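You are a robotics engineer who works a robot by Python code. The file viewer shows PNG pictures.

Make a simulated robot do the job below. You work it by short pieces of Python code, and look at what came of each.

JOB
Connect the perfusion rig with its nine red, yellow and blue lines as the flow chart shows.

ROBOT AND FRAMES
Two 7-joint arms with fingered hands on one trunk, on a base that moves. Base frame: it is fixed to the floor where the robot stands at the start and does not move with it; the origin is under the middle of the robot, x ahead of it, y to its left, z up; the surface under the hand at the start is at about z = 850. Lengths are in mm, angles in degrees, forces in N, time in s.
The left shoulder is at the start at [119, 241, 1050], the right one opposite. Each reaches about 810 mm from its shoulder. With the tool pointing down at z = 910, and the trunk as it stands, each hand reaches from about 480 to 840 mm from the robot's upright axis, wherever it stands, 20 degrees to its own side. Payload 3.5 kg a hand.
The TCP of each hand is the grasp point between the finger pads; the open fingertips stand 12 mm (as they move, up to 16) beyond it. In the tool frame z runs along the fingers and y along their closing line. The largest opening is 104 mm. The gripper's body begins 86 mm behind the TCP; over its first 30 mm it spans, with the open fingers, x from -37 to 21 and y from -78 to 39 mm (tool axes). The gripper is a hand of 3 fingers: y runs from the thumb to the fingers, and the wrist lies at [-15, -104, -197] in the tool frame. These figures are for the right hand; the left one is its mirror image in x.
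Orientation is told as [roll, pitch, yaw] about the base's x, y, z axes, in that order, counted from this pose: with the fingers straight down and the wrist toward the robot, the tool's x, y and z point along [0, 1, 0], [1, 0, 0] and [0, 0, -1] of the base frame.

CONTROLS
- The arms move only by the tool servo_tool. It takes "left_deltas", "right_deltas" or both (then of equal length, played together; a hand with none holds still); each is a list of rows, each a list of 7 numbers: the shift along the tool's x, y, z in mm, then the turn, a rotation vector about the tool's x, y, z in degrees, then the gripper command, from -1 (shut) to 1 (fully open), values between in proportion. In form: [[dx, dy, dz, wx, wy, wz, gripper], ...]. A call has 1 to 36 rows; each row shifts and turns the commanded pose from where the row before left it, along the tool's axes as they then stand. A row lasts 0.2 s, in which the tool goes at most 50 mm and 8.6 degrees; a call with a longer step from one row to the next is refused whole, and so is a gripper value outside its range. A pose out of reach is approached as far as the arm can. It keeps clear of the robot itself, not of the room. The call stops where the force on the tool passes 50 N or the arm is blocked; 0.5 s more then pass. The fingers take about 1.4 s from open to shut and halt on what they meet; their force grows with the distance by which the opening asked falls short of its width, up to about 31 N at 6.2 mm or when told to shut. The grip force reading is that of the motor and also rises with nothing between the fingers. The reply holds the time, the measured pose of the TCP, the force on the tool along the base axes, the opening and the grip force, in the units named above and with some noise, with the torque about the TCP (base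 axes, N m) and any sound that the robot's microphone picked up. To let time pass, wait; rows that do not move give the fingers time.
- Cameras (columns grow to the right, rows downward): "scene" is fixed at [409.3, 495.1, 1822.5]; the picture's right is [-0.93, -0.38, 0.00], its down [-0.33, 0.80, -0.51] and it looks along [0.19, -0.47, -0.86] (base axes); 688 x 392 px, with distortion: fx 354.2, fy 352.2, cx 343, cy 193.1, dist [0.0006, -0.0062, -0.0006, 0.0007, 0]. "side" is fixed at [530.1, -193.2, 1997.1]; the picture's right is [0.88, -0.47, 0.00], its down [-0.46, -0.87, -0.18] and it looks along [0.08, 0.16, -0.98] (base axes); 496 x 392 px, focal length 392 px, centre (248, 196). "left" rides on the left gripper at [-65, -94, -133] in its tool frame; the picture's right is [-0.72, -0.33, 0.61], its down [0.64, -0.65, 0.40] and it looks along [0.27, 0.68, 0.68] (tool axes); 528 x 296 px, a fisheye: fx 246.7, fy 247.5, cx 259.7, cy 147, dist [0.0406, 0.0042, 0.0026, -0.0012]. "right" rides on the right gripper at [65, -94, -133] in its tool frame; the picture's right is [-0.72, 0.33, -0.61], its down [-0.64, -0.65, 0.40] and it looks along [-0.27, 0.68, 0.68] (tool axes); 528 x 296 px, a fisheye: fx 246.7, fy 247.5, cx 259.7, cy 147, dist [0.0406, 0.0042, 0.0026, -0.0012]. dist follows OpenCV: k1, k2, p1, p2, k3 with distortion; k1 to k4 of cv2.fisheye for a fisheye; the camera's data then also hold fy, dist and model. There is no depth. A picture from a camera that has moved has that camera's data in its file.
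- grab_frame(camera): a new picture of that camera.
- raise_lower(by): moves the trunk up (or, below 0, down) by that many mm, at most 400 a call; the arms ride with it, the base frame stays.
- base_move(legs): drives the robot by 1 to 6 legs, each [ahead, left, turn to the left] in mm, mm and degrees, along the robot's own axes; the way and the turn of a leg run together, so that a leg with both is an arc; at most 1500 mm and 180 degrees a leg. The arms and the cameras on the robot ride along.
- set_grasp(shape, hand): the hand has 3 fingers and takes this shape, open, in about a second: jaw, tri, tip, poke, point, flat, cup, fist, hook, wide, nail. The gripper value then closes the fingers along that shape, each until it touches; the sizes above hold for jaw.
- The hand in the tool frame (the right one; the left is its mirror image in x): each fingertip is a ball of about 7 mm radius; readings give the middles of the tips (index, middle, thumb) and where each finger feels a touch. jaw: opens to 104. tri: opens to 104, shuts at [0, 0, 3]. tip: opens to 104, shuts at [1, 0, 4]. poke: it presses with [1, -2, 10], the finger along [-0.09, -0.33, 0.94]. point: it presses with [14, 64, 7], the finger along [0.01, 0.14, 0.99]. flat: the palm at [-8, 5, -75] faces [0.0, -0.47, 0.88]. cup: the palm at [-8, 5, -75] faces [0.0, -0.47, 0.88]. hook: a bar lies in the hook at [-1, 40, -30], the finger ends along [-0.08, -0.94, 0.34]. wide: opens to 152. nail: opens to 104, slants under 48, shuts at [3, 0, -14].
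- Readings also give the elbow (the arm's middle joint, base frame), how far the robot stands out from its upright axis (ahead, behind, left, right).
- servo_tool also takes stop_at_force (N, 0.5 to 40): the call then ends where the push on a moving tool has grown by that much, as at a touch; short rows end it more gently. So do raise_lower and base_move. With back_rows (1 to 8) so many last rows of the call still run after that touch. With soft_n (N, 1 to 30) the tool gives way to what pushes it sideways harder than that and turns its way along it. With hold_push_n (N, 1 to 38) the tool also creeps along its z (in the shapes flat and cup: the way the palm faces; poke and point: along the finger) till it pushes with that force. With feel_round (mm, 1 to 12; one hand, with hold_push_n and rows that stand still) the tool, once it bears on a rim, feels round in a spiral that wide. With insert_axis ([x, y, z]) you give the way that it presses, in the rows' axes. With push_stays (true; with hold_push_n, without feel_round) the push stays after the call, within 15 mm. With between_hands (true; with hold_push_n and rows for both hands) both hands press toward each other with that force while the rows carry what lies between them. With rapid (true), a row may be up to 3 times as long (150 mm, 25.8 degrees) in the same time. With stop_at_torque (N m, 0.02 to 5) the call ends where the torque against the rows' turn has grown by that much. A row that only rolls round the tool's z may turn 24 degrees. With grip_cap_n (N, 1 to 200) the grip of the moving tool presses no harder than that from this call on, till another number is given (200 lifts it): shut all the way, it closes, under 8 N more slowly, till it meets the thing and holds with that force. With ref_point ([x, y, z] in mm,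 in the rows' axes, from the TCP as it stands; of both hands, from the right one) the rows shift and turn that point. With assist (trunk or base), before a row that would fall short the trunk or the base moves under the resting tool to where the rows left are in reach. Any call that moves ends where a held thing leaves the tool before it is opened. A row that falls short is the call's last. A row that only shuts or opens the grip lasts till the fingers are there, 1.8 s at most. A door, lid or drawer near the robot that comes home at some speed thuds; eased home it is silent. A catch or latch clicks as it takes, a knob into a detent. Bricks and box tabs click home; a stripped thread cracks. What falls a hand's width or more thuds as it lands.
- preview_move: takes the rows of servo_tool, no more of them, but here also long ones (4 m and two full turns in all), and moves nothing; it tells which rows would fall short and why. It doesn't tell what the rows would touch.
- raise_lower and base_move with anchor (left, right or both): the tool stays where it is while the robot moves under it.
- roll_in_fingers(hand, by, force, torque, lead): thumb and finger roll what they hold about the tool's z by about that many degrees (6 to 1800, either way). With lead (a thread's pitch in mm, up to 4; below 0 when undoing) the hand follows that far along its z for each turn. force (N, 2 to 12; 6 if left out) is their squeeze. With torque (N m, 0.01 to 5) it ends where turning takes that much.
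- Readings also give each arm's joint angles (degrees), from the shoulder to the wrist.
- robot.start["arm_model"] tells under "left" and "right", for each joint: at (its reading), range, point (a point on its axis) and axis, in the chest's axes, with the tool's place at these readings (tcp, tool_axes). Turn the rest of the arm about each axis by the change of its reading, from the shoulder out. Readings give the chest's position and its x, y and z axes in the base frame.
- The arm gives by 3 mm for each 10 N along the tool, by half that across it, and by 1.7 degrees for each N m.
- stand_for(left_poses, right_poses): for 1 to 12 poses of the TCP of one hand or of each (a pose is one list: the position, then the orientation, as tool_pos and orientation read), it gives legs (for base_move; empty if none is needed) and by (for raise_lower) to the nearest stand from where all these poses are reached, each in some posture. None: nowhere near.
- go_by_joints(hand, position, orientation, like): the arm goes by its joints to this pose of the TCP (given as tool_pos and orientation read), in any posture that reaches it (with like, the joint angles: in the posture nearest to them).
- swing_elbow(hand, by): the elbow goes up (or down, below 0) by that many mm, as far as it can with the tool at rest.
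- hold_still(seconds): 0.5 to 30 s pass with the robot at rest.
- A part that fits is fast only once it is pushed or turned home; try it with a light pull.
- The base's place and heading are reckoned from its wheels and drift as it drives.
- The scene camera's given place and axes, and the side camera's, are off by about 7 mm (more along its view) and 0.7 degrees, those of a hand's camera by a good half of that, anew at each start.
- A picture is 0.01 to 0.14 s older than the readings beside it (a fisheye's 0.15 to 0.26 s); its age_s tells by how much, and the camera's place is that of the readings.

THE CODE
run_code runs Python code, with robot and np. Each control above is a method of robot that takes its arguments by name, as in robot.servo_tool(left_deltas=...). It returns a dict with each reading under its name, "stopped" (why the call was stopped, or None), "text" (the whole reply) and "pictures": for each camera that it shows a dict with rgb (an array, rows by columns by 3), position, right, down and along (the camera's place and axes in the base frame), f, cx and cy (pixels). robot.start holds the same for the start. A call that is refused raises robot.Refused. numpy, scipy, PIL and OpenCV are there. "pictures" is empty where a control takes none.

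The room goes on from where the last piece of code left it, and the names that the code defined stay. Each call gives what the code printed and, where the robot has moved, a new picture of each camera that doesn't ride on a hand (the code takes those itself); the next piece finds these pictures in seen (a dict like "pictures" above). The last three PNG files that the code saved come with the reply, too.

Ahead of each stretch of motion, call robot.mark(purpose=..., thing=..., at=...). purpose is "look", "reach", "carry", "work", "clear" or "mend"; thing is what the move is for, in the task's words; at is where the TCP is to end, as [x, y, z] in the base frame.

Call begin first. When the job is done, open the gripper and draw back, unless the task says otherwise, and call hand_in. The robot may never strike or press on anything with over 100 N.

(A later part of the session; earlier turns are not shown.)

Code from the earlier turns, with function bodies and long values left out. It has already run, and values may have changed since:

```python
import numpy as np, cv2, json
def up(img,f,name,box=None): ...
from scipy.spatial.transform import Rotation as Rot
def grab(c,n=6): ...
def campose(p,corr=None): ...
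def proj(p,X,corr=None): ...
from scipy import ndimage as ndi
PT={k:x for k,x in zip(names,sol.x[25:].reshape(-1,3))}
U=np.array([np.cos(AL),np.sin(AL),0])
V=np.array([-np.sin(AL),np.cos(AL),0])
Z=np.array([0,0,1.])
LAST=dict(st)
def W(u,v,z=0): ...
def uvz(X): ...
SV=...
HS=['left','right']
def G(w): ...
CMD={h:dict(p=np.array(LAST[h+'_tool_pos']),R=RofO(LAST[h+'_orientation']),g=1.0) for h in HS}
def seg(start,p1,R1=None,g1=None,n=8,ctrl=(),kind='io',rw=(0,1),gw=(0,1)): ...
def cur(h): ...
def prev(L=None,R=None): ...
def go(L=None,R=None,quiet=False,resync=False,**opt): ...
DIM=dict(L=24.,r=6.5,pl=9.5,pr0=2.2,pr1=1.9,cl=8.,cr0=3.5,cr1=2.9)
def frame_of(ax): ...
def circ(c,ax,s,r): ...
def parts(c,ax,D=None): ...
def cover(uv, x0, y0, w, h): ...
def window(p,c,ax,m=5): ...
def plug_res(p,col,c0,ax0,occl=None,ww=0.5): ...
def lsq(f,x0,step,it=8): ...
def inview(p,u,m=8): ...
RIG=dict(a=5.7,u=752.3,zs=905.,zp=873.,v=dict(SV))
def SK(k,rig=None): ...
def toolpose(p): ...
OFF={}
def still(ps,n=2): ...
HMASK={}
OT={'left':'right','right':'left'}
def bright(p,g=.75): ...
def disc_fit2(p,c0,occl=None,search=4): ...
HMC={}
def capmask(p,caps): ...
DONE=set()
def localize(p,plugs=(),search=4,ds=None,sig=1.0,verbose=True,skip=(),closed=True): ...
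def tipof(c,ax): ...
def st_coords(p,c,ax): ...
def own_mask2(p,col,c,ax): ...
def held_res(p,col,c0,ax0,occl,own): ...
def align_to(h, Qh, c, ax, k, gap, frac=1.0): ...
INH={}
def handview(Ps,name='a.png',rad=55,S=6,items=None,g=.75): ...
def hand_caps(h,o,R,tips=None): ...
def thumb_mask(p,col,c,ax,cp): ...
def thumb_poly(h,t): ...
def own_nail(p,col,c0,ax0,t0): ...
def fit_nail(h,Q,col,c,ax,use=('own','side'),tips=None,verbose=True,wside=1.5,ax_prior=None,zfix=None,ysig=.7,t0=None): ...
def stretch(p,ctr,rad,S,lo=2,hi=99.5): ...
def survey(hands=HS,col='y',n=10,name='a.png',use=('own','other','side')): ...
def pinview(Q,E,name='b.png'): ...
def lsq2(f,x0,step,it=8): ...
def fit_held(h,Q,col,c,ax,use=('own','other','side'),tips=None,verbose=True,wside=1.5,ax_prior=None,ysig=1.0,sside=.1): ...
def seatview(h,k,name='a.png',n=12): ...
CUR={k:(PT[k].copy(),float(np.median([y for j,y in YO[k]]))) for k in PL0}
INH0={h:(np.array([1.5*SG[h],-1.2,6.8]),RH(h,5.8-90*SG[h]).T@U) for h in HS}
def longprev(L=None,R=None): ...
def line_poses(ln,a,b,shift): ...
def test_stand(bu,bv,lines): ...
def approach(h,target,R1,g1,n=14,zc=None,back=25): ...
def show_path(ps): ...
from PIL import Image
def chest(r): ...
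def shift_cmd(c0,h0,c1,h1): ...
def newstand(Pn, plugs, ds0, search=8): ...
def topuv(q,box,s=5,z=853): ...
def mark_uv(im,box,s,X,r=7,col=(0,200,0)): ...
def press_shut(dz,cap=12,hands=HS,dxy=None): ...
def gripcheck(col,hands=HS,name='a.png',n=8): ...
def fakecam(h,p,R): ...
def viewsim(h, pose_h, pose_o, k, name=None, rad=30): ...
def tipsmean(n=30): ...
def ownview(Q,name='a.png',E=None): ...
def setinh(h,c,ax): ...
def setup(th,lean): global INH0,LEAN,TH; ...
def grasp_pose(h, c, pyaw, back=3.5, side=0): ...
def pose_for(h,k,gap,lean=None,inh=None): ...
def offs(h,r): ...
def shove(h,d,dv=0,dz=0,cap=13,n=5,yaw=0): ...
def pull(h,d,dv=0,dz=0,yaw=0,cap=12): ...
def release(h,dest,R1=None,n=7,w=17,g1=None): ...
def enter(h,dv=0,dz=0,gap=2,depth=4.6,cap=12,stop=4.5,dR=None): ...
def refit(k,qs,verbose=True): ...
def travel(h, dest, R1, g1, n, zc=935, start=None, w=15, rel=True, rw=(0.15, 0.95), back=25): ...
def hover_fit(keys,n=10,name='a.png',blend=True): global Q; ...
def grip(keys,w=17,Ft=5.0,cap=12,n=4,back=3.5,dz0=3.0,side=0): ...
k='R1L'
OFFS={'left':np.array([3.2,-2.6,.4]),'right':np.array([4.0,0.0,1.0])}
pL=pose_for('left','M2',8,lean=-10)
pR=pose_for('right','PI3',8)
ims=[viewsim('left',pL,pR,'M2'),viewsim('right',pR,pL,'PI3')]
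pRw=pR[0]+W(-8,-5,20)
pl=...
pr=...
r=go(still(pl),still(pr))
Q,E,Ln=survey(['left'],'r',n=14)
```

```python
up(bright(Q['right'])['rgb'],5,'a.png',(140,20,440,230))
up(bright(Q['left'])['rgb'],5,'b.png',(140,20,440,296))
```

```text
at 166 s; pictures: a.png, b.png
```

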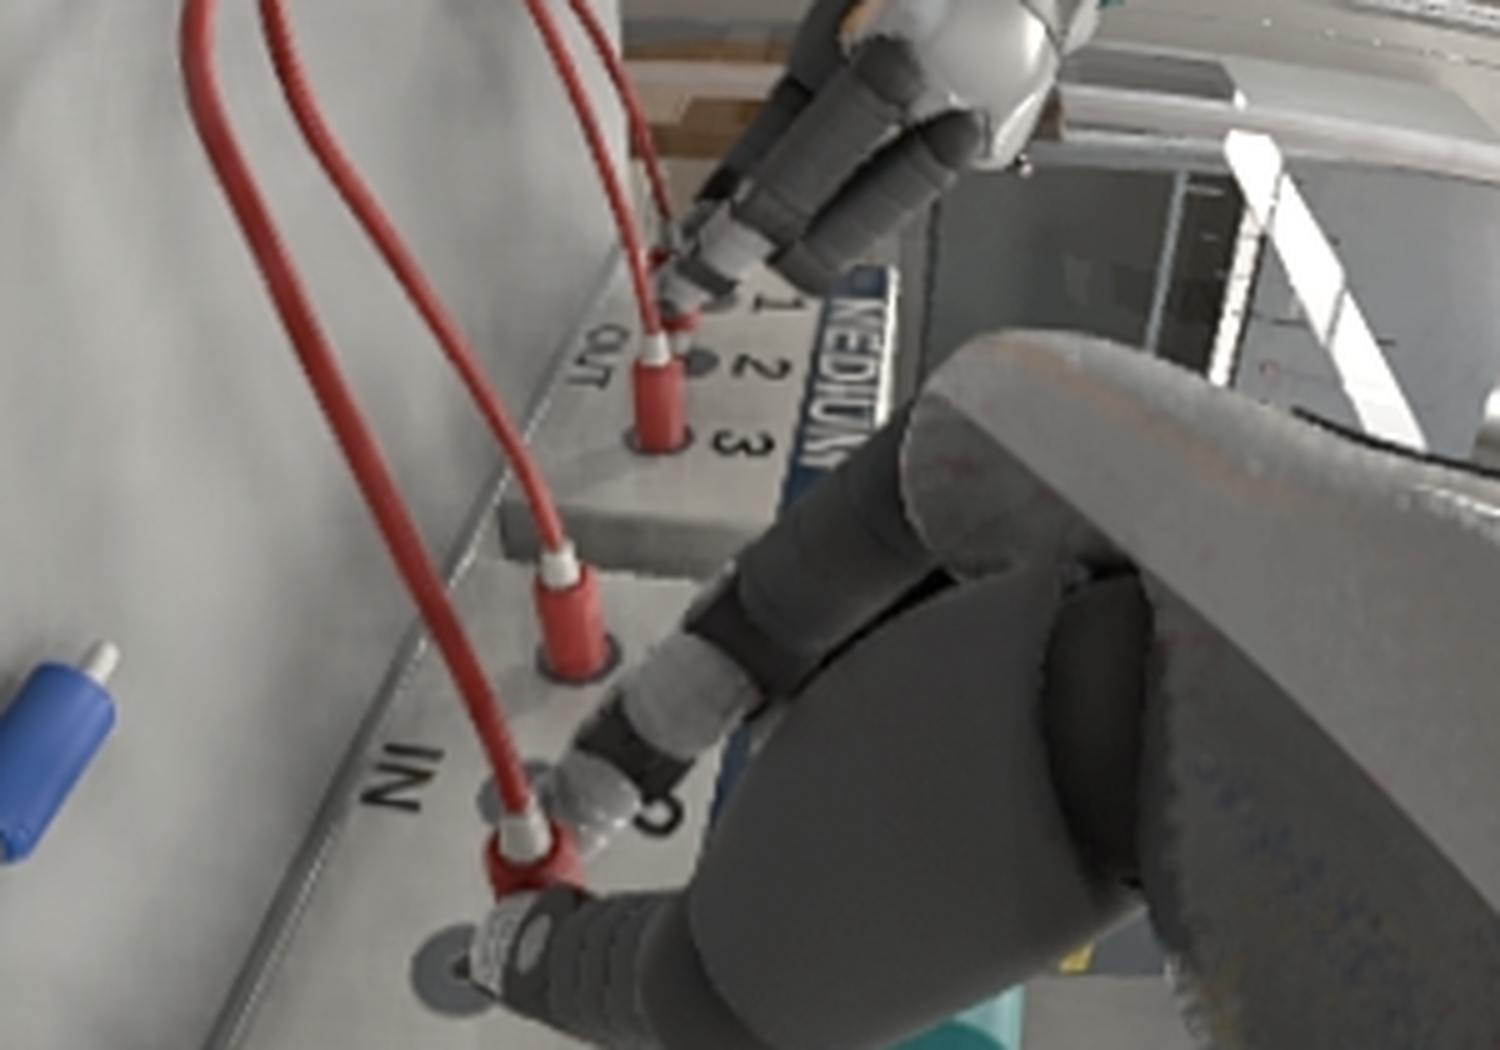

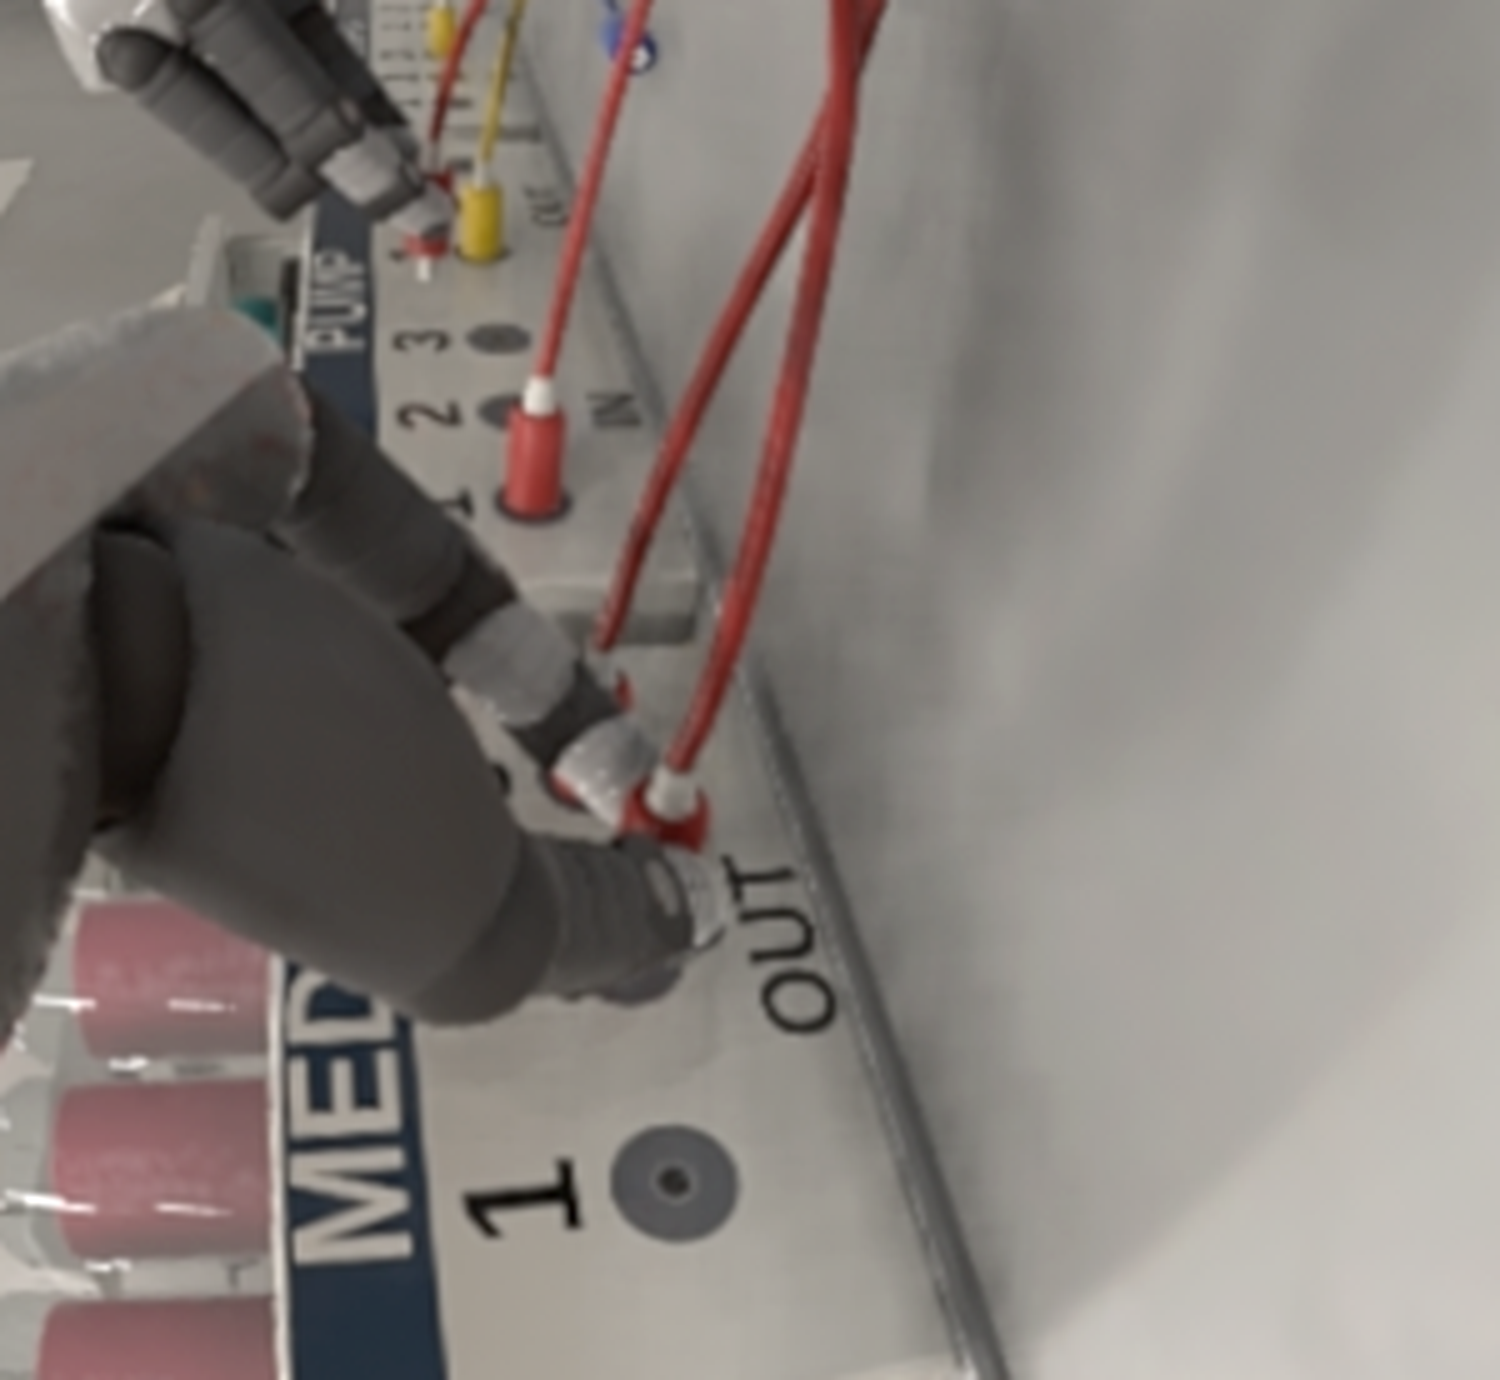

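```python
COLOF={'M':'r','PI':'r','PO':'y','CI':'y','CO':'b','W':'b'}
def colk(k): return COLOF[k[:-1]]
def seatc(k): return SK(k)-U*11.9-Z*.15
DS_=dict(DIM,pl=.8)
def seat_mask(p,skip=(),dil=1,tube=45):
    H,W_=p['rgb'].shape[:2];m=np.zeros((H,W_),np.uint8);o,R=campose(p)
    for k in DONE:
        c=seatc(k)
        if k in skip or (c-o)@R[:,2]<40: continue
        P_=parts(c,U);hs=[P_['body'],P_['col']]
        if tube: hs.append(np.vstack([circ(c,U,-18,2.6),circ(c-Z*(tube*.1),U,-19-tube,4.5)]))
        for v in hs: cv2.fillConvexPoly(m,cv2.convexHull(np.round(proj(p,v)*8).astype(np.int32)),1,8,3)
    return ndi.binary_dilation(m>0,iterations=dil) if dil else m>0
def held_mask(q,h):
    o,R=CMD[h]['p']+OFF[h],CMD[h]['R'];ct,at=INH0[h]
    return capmask(q,[(o+R@(ct+at*16),o+R@(ct-at*14),9,9),(o+R@(ct-at*14),o+R@(ct-at*60)-Z*4,4,7)]) if CMD[h]['g']<-.95 else np.zeros(q['rgb'].shape[:2],bool)
def sock_obs(q,search=4,thr=.12,maxd=470,closed=True,skip=()):
    out={};h=q['name'];occ=(HMC if closed else HMASK)[h].copy()
    oh=OT[h];o2,R2=CMD[oh]['p']+OFF[oh],CMD[oh]['R'];om=np.zeros_like(occ)
    if np.linalg.norm(o2-q['position'])<600 and (o2-q['position'])@q['along']>50: om=capmask(q,sum(hand_caps(oh,o2,R2).values(),[]))|held_mask(q,oh)
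    occ|=held_mask(q,h);sm=seat_mask(q,tube=0);o,R=campose(q);d2=np.linalg.norm(o2-o)
    for k in SV:
        if k in skip: continue
        c=SK(k);d=c-o
        if d@R[:,2]<20 or np.linalg.norm(d)>maxd or d@U/np.linalg.norm(d)<.3: continue
        if not inview(q,proj(q,c),0): continue
        if k in DONE:
            c=seatc(k);u=proj(q,c)
            if not inview(q,u,14): continue
            oc=occ|seat_mask(q,skip=(k,),tube=0)|(om if d2<np.linalg.norm(d)+15 else False)
            win=window(q,c,U);b=cover(proj(q,parts(c,U)['body']),*win)>.5;fr=1-oc[win[1]:win[1]+win[3],win[0]:win[0]+win[2]][b].mean()
            if fr<.8: continue
            _,e1,e2=frame_of((c-o)/np.linalg.norm(c-o));sc=np.linalg.norm(d)/q['f'];c1=c
            for it in range(2):
                f=plug_res(q,colk(k),c1,U,oc,ww=0);x,e=lsq(lambda x:f(c1+e1*x[0]+e2*x[1],U,DS_),[0,0],[.3*sc,.3*sc],5);c1=c1+e1*x[0]+e2*x[1]
            if np.linalg.norm(c1-c)<search+1 and e<2.5: PT['S'+k]=c;out['S'+k]=(proj(q,c1),.3*max(1,e/1.2),e,fr)
            continue
        f=disc_fit2(q,c,occ|om|sm,search)
        if f and f[1]<thr: out[k]=(f[0],(.12 if f[2]>.9 else .25)*max(1,f[1]/.06),f[1],f[2])
    return out
def fit_held(h,Q,col,c,ax,use=('own','other','side'),tips=None,verbose=True,wside=1.5,ax_prior=None,ysig=1.0,sside=.1):
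    o,R=toolpose(Q[h]);cp=hand_caps(h,o,R,tips);hL=DIM['L']/2;ax_prior=ax if ax_prior is None else ax_prior;cpr=c.copy()
    tp=tips or LAST[h+'_fingertips'];ym=(tp[0][1]+tp[2][1])/2
    for it in range(3):
        fs=[]
        for u_ in use:
            cam={'own':h,'other':OT[h]}.get(u_,u_)
            if cam not in Q: continue
            p=Q[cam];sm=seat_mask(p,tube=45 if u_=='other' else 0,dil=1 if cam in HS else 0)
            if u_=='own':
                hull=np.zeros(sm.shape,np.uint8);cv2.fillConvexPoly(hull,cv2.convexHull(np.round(proj(p,parts(c,ax)['body'])).astype(np.int32)),1)
                oc=own_mask2(p,col,c,ax)|(sm&~ndi.binary_dilation(hull>0,iterations=2))
            elif u_=='other': oc=capmask(p,cp['index']+cp['mid'][:1])|HMC[cam]|sm
            else:
                s,t,k=st_coords(p,c,ax);oc=(s<k*(4 if u_=='side' else 4))|sm
            f=held_res(p,col,c,ax,oc,u_=='own')
            if f: fs.append((u_,f))
        a0,e1,e2=frame_of(ax);nf=len(fs)
        def axx(a,b): v=a0+np.radians(a)*e1+np.radians(b)*e2;return v/np.linalg.norm(v)
        def F(x):
            cc,aa=c+x[:3],axx(x[3],x[4]);r=[];pr=[]
            for i,(u_,f) in enumerate(fs):
                d=x[5+4*i:7+4*i];d2=x[7+4*i:9+4*i]
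                if u_=='own':
                    a2=axx(x[3]+d2[0]*10,x[4]+d2[1]*10);r.append(f(cc-aa*hL+a2*hL,a2,d)*.6);pr+=[d2*10/8,d/.4]
                else: r.append(f(cc,aa,d)*(1 if u_=='other' else wside));pr+=[d/{'other':.1,'side':sside}.get(u_,.15),d2]
            pr.append([((R.T@(cc-o))[1]-ym-.6)/ysig]);pr.append((aa-ax_prior)*57/4);pr.append((cc-cpr)/1.8)
            return np.concatenate(r),np.concatenate(pr)
        x,e=lsq2(F,np.zeros(5+4*nf),[.25,.25,.25,1,1]+[.1]*(4*nf),6);c,ax=c+x[:3],axx(x[3],x[4])
        if np.abs(x[:3]).max()<.15: break
    tm=o+R@(np.array(tp[0])+tp[2])/2;d=tm-c;d_ax=d@ax;dd=(d-ax*d_ax)@np.cross(np.cross(ax,Z),ax)
    if verbose: print(h,'in tool',(R.T@(c-o)).round(1),'yaw',np.degrees(np.arctan2(ax@V,ax@U)).round(1),'pitch',np.degrees(np.arcsin(ax[2])).round(1),'tips above axis',round(dd,1),'along',round(d_ax,1),'e',round(e,2),[u for u,f in fs],'shifts',x[5:].reshape(-1,4)[:,:2].ravel().round(2))
    return c,ax
OFF['right']=OFFS['right'].copy()
Q,E,Ln=survey(['left'],'r',n=16);pinview(Q,E)
o,R=toolpose(Q['left']);ct,at=INH['left']
for use in [('own','side','scene'),('own','other','side','scene')]:
    e=fit_held('left',Q,'r',o+R@ct,R@at,use);print(uvz(tipof(*e)-SK('M2')).round(1))
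```

```text
left dv [ 0.01 -0.83 -0.59 -0.01  0.01 -0.06] {'M1': [0.0, -0.03, 0.14], 'SPI1': [0.11, 0.43, 0.3], 'PI2': [0.09, -0.01, 0.25], 'PI3': [-0.05, 0.02, 0.12], 'SPO1': [0.07, -0.55, 0.3]}
right dv [-1.12 -2.27 -0.5   0.02  0.03 -0.06] {'M2': [0.02, 0.29, 0.26], 'SM3': [-0.26, -0.04, 0.3], 'SPI1': [0.74, -0.62, 0.3], 'SPO1': [-0.53, 0.34, 0.38]}
left rigid prediction [-4.7 -2.6 -1.9]
left in tool [ 2.  -1.4  7.4] yaw -3.2 pitch 3.2 tips above axis 1.3 along -4.4 e 0.74 ['own', 'other', 'side'] shifts [ 0.12 -0.14  0.01  0.01 -0.05 -0.05]
   tip-socket M2 [-4.7 -2.3 -0.8] off [ 6.8 -4.5 -1.3]
left in tool [ 1.6 -1.3  8.3] yaw 0.5 pitch 0.1 tips above axis 2.0 along -4.9 e 1.08 ['own', 'side', 'scene'] shifts [ 0.07  0.5  -0.1  -0.06  0.06 -0.24]
[-4.2 -1.2 -2.9]
left in tool [ 2.  -1.3  7.6] yaw -0.1 pitch 2.3 tips above axis 1.4 along -4.6 e 1.14 ['own', 'other', 'side', 'scene'] shifts [ 0.43  0.47  0.08 -0.04  0.03  0.05  0.02 -0.16]
[-4.5 -1.3 -1.2]
at 166 s; pictures: a.png, b.png
```

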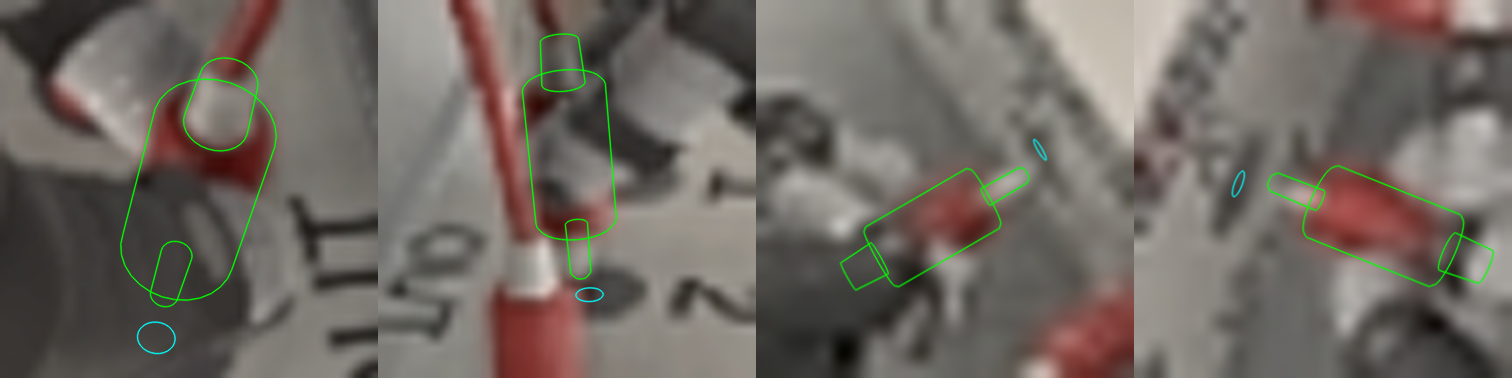

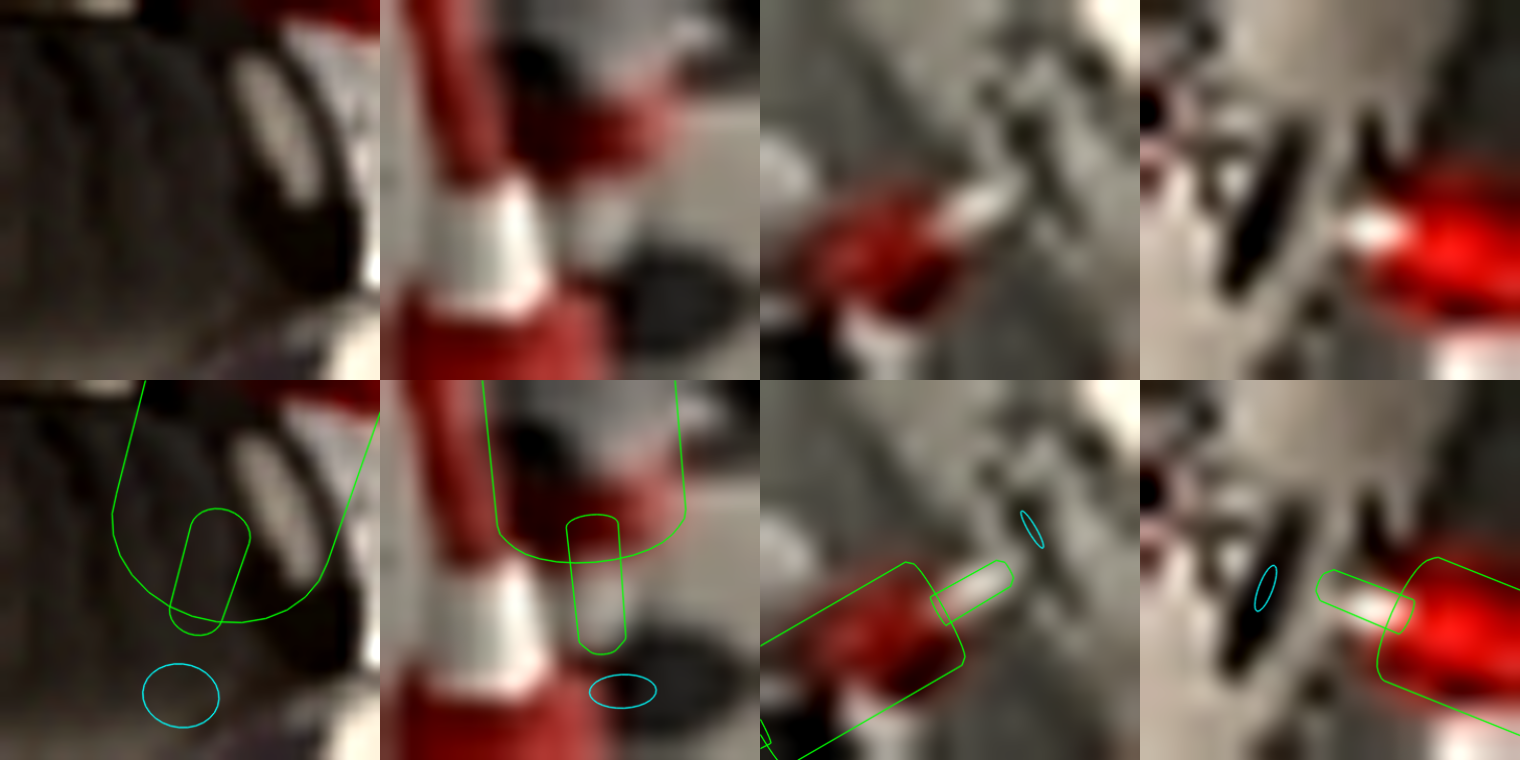

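```python
CMD['left']['R']=Rot.from_euler('z',-.55,degrees=True).as_matrix()@CMD['left']['R']
h='left';c=(E[h][0]+e[0])/2;ax=E[h][1]+e[1];ax/=np.linalg.norm(ax);setinh(h,c,ax)
p1,R1=align_to(h,Q[h],c,ax,'M2',1.8,.6)
robot.mark(purpose='work',thing='red plug into MEDIUM OUT 2',at=list(map(float,p1+U*12)))
r=go(still(seg(cur(h),p1,R1,None,2)),None)
USE=('own','other','side','scene')
Q,E,Ln=survey(['left'],'r',n=16,use=USE);pinview(Q,E)
```

```text
t 166.7 stopped: None
  left [[689.5, 335.5, 895.6], [43.1, -10.1, -83.5], [-0.5, -0.1, -0.3], 6.2, 5.1]
  right [[699.9, 127.2, 916.5], [-44.9, -4.8, 95.6], [-0.6, 0.1, 0.0], 9.6, 4.4]
  extra {'left_mean force': [-0.05, -0.62, -0.34], 'left_touch': [[-1.0, 4.5, 3.8], None, [0.4, -7.3, 2.9]], 'right_mean force': [0.0, 0.22, -0.09], 'right_touch': [[0.2, 5.1, 3.5], None, [-1.4, -7.0, 2.7]], "left joints allow a turn about the tool's z of": [230.0, -90.0]}
left dv [-1.09 -0.48 -0.09  0.01  0.01 -0.18] {'M1': [-0.02, -0.01, 0.14], 'SPI1': [0.19, 0.52, 0.3], 'PI2': [0.1, 0.04, 0.25], 'PI3': [-0.01, -0.05, 0.12], 'SPO1': [-0.14, -0.49, 0.3]}
right dv [-1.13 -2.49 -0.28  0.02  0.02 -0.02] {'SM3': [-0.24, 0.1, 0.3], 'SPI1': [0.75, -0.29, 0.3], 'SPO1': [-0.49, 0.29, 0.38]}
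left rigid prediction [-3.3 -0.5  0.2]
left in tool [ 1.8 -1.7  8.5] yaw -1.4 pitch -0.9 tips above axis 2.1 along -5.1 e 0.98 ['own', 'other', 'side', 'scene'] shifts [-0.27 -0.37 -0.03 -0.01 -0.07 -0.13 -0.16 -0.14]
   tip-socket M2 [-2.8 -0.5 -1.4] off [ 5.3 -5.1 -1.1]
at 167 s; pictures: scene, side, a.png, b.png
```

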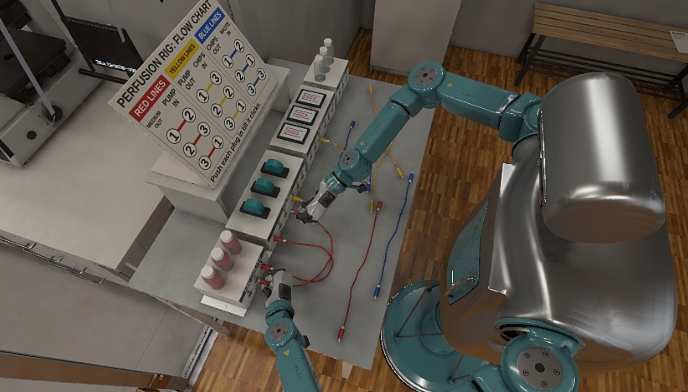

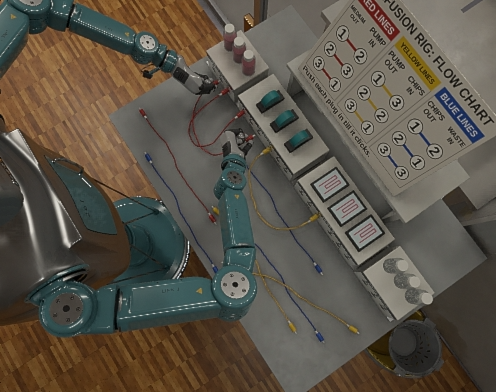

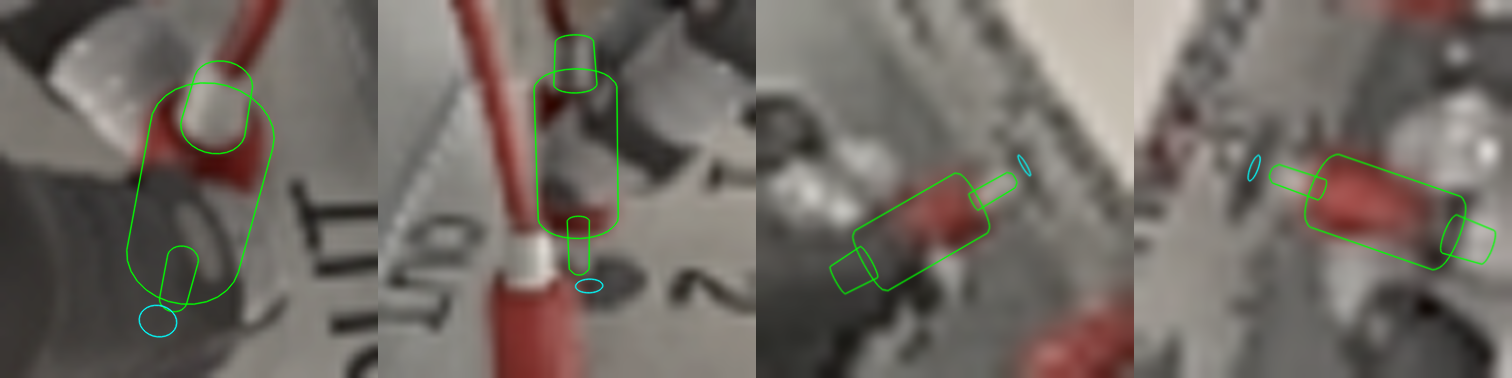

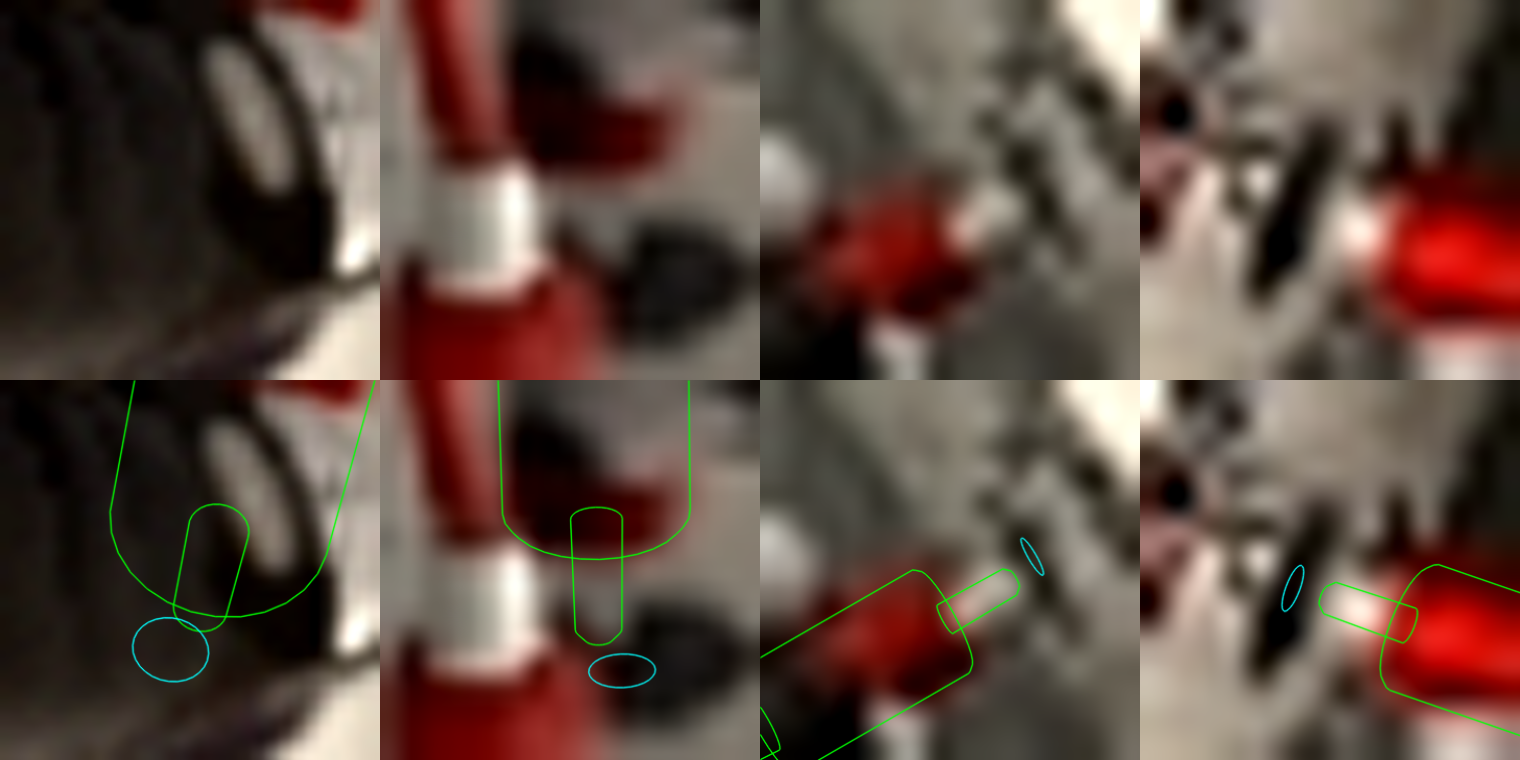

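```python
setinh('left',*E['left'])
r=enter('left',.4,1.2,2.7)
Q,E,Ln=survey(['left'],'r',n=12,use=USE);pinview(Q,E)
```

```text
t 168.6 None
left moved [6.6 2.5 1.1] F [-3.7  0.5  0.3] [[-0.9, 8.2, 4.2], [7.7, -2.8, -58.9], [1.6, -12.7, 3.1]] None
left index [ 0.2 -3.8 -0.5] 0.2 thumb [-1.2  5.8 -0.2] -0.4 sep 21.1 w 5.3 N 11.8
left dv [ 0.84 -1.7   0.07  0.01 -0.01 -0.03] {'M1': [-0.02, -0.04, 0.14], 'SPI1': [0.17, 0.49, 0.3], 'PI2': [0.19, 0.04, 0.25], 'PI3': [-0.07, 0.0, 0.12], 'SPO1': [0.13, -0.35, 0.3]}
right dv [-1.05 -2.23 -0.39  0.02  0.03 -0.02] {'SM3': [-0.23, 0.11, 0.3], 'SPI1': [0.79, -0.32, 0.32], 'SPO1': [-0.54, 0.3, 0.4]}
left rigid prediction [ 3.8  0.3 -0.9]
left in tool [ 1.3 -2.1  7.6] yaw 6.9 pitch -0.9 tips above axis 2.1 along -3.3 e 1.32 ['own', 'other', 'side', 'scene'] shifts [ 0.92  1.56  0.18 -0.07 -0.04  0.27  0.09 -0.55]
   tip-socket M2 [ 2.7  3.8 -0.6] off [ 4.5 -4.7 -1.7]
at 169 s; pictures: scene, side, a.png, b.png
```

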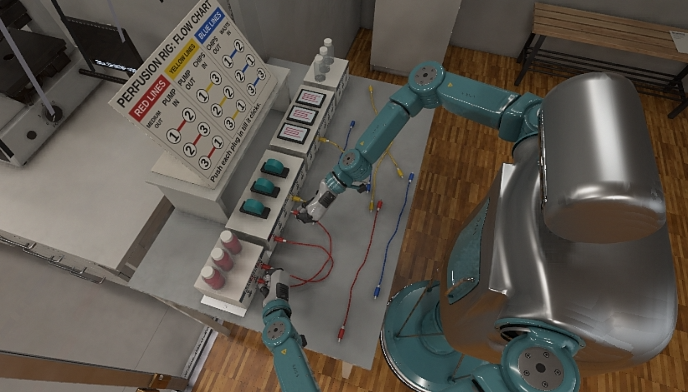

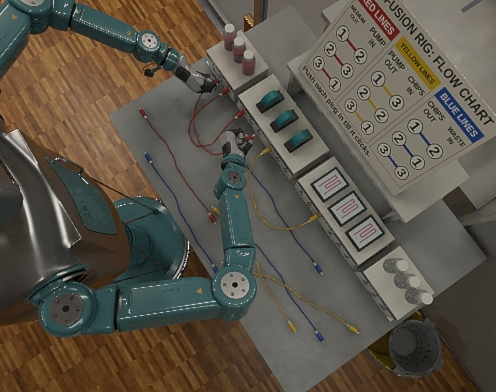

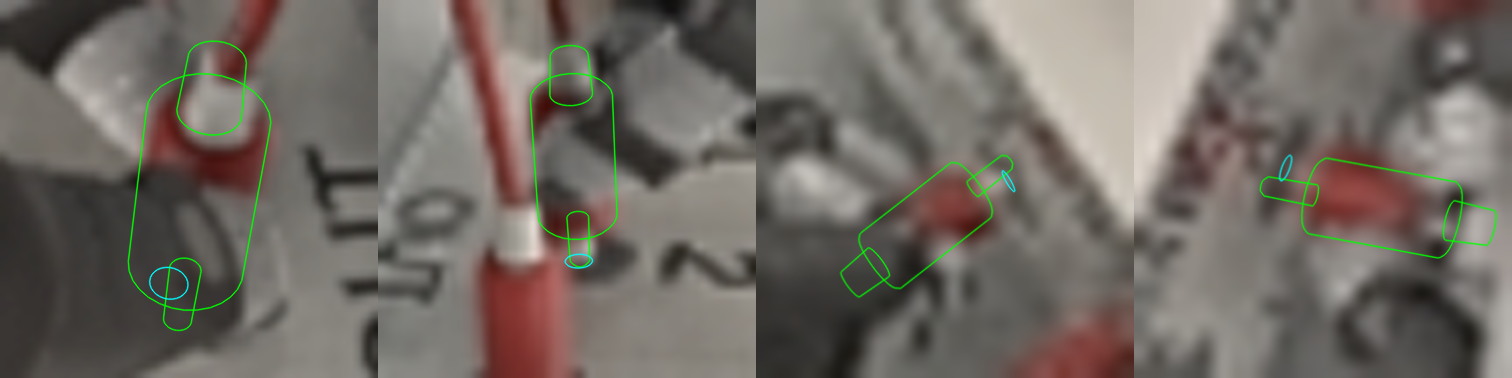

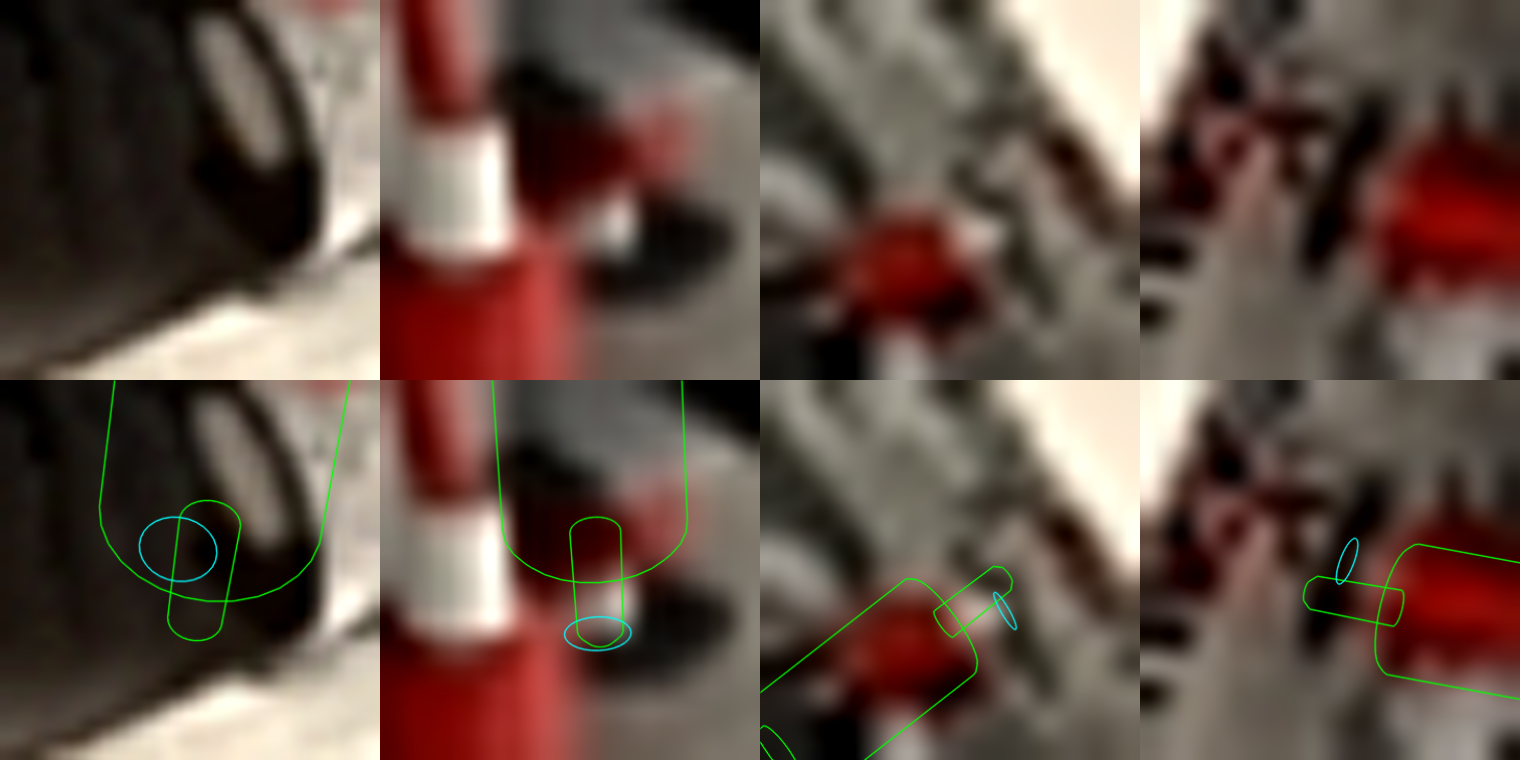

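```python
r=shove('left',14.5,1.0,1.3,14,n=5,yaw=-4)
Qn=seatview('left','M2')
```

```text
t 170.1 None HEARD snap
left moved [ 7.5 -0.2  1.3] F [-13.3   1.1   1.3] [[-3.1, 7.9, 3.8], [7.7, -2.8, -58.9], [-1.8, -12.8, 2.8]]
left index [ 0.2 -3.5 -0.4] 0.2 thumb [ 0.5  5.4 -0.3] -1.5 sep 20.8 w 7.3 N 14.5
left dv [ 0.45 -1.18 -0.6  -0.    0.01  0.  ] {'M1': [-0.0, -0.04, 0.16], 'SPI1': [0.03, 0.23, 0.3], 'PI2': [0.09, -0.06, 0.25], 'PI3': [-0.0, 0.05, 0.12], 'SPO1': [-0.1, -0.32, 0.3]}
right dv [-0.96 -2.12 -0.93  0.03  0.04 -0.03] {'SM3': [-0.19, 0.1, 0.32], 'SPI1': [0.67, -0.18, 0.31], 'SPO1': [-0.72, 0.19, 0.4]}
at 170 s; pictures: scene, side, a.png
```

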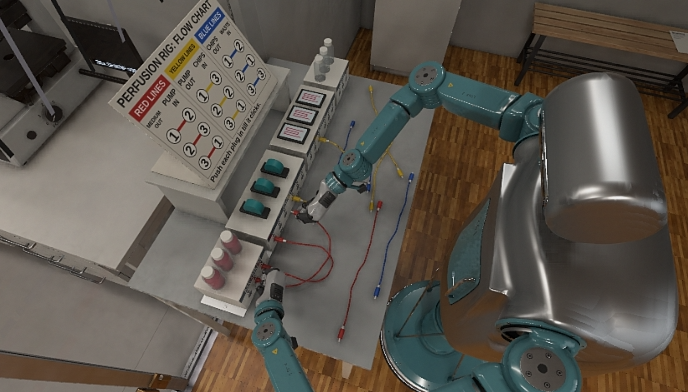

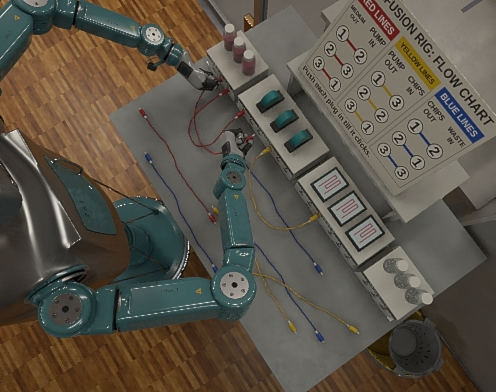

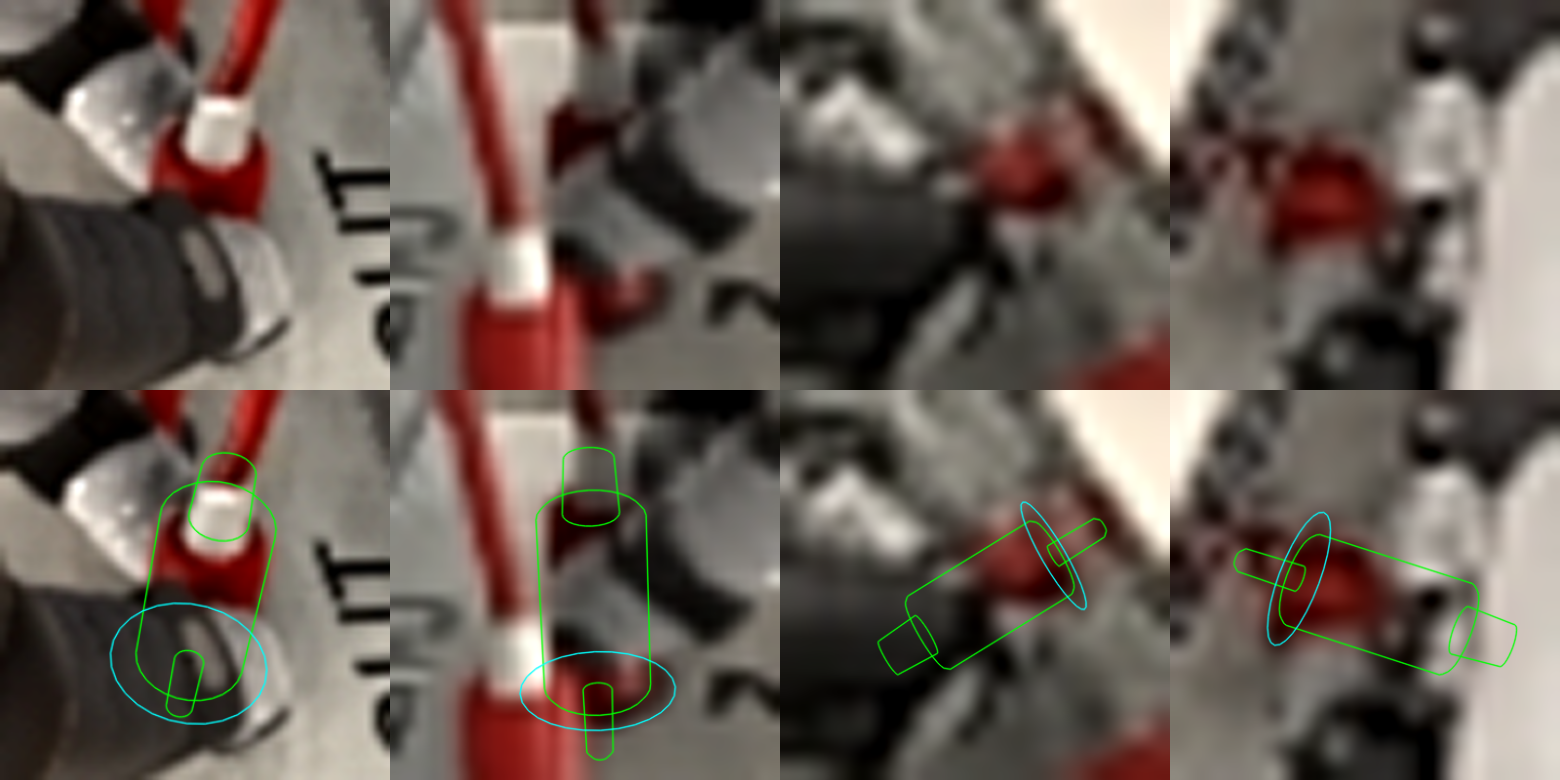

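```python
def pull_ps(h,d,dv=0,dz=0,yaw=0):
    p0,R0_,g=cur(h);return still(seg(cur(h),p0+W(-d,dv,dz),Rot.from_euler('z',yaw,degrees=True).as_matrix()@R0_,None,3,kind='lin'),3)
def lift_off(h,d,w=13.5,n=4,R1=None):
    p0,R0_,g=cur(h);a=[(p0,R0_,G(w))];return a+seg(a[-1],p0+d,R1,None,n,[p0+Z*d[2]*.8],'io',(.3,1))
robot.mark(purpose='work',thing='light pull on the plug in MEDIUM OUT 2; red plug to PUMP IN 3',at=list(map(float,CMD['left']['p']-U*12)))
OFF['right']=toolpose(Qn['right'])[0]-CMD['right']['p'];print(OFF['right'])
pR=pose_for('right','PI3',6.5)
r=go(pull_ps('left',12.5,-1,0,3),still(seg(cur('right'),pR[0]-OFF['right'],pR[1],None,4),2),quiet=True,grip_cap_n=12)
F=uvz(r['left_mean force']);print(r['t'],r['stopped'],r.get('heard'),'pull',F.round(1));offs('left',r);offs('right',r)
if F[0]>1.0 and not r['stopped']:
    DONE.add('M2');robot.mark(purpose='clear',thing='red plug in MEDIUM OUT 2',at=list(map(float,CMD['left']['p']+W(-12,0,28))))
    r=go(still(lift_off('left',W(-12,0,28))),None)
    Q,E,Ln=survey(['right'],'r',n=14,use=USE);pinview(Q,E)
```

```text
[ 1.67036936 -0.44482613  1.12472117]
171.4 None None pull [ 3.4 -1.  -2.8]
left index [-0.2 -3.7  0.7] 1.3 thumb [-1.9  4.8  0.8] 1.0 sep 21.0 w 5.7 N 12.5
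right index [-0.2 -6.1  1.1] 1.2 thumb [2.2 5.8 0.2] 1.2 sep 23.8 w 7.6 N 4.6
t 174.6 stopped: None
  left [[686.4, 335.8, 927.6], [42.9, -9.9, -84.2], [0.0, 0.0, -0.2], 12.2, 0.1]
  right [[710.7, 132.8, 895.6], [-44.8, -4.8, 95.7], [-0.2, 0.0, -0.1], 7.6, 5.5]
  extra {'left_mean force': [-0.51, 0.21, 0.23], 'right_mean force': [-0.11, 0.01, 0.16], 'right_touch': [[0.2, 4.7, 4.2], None, [-1.5, -7.2, 3.2]], "left joints allow a turn about the tool's z of": [230.0, -110.0]}
left dv [-0.56 -1.04 -0.31  0.05  0.    0.02] {'M1': [-0.09, 0.08, 0.12], 'SM2': [0.37, -1.19, 0.3], 'SM3': [0.36, -0.57, 0.3], 'SPI1': [0.11, 0.34, 0.3], 'PI2': [0.06, 0.05, 0.25], 'PI3': [-0.19, 0.12, 0.25]}
right dv [ 0.39 -0.35 -1.24 -0.06  0.02 -0.03] {'SM3': [-0.12, 0.05, 0.3]}
right rigid prediction [-4.3  1.6 -1.2]
right in tool [-2.6 -1.6  6.5] yaw 3.0 pitch 1.1 tips above axis 1.4 along -3.2 e 0.87 ['own', 'other', 'side', 'scene'] shifts [-0.73 -0.31 -0.1   0.04 -0.03 -0.02 -0.03 -0.23]
   tip-socket PI3 [-4.6  1.3  0.2] off [ 3.7  1.5 -0. ]
at 175 s; pictures: scene, side, a.png, b.png
```

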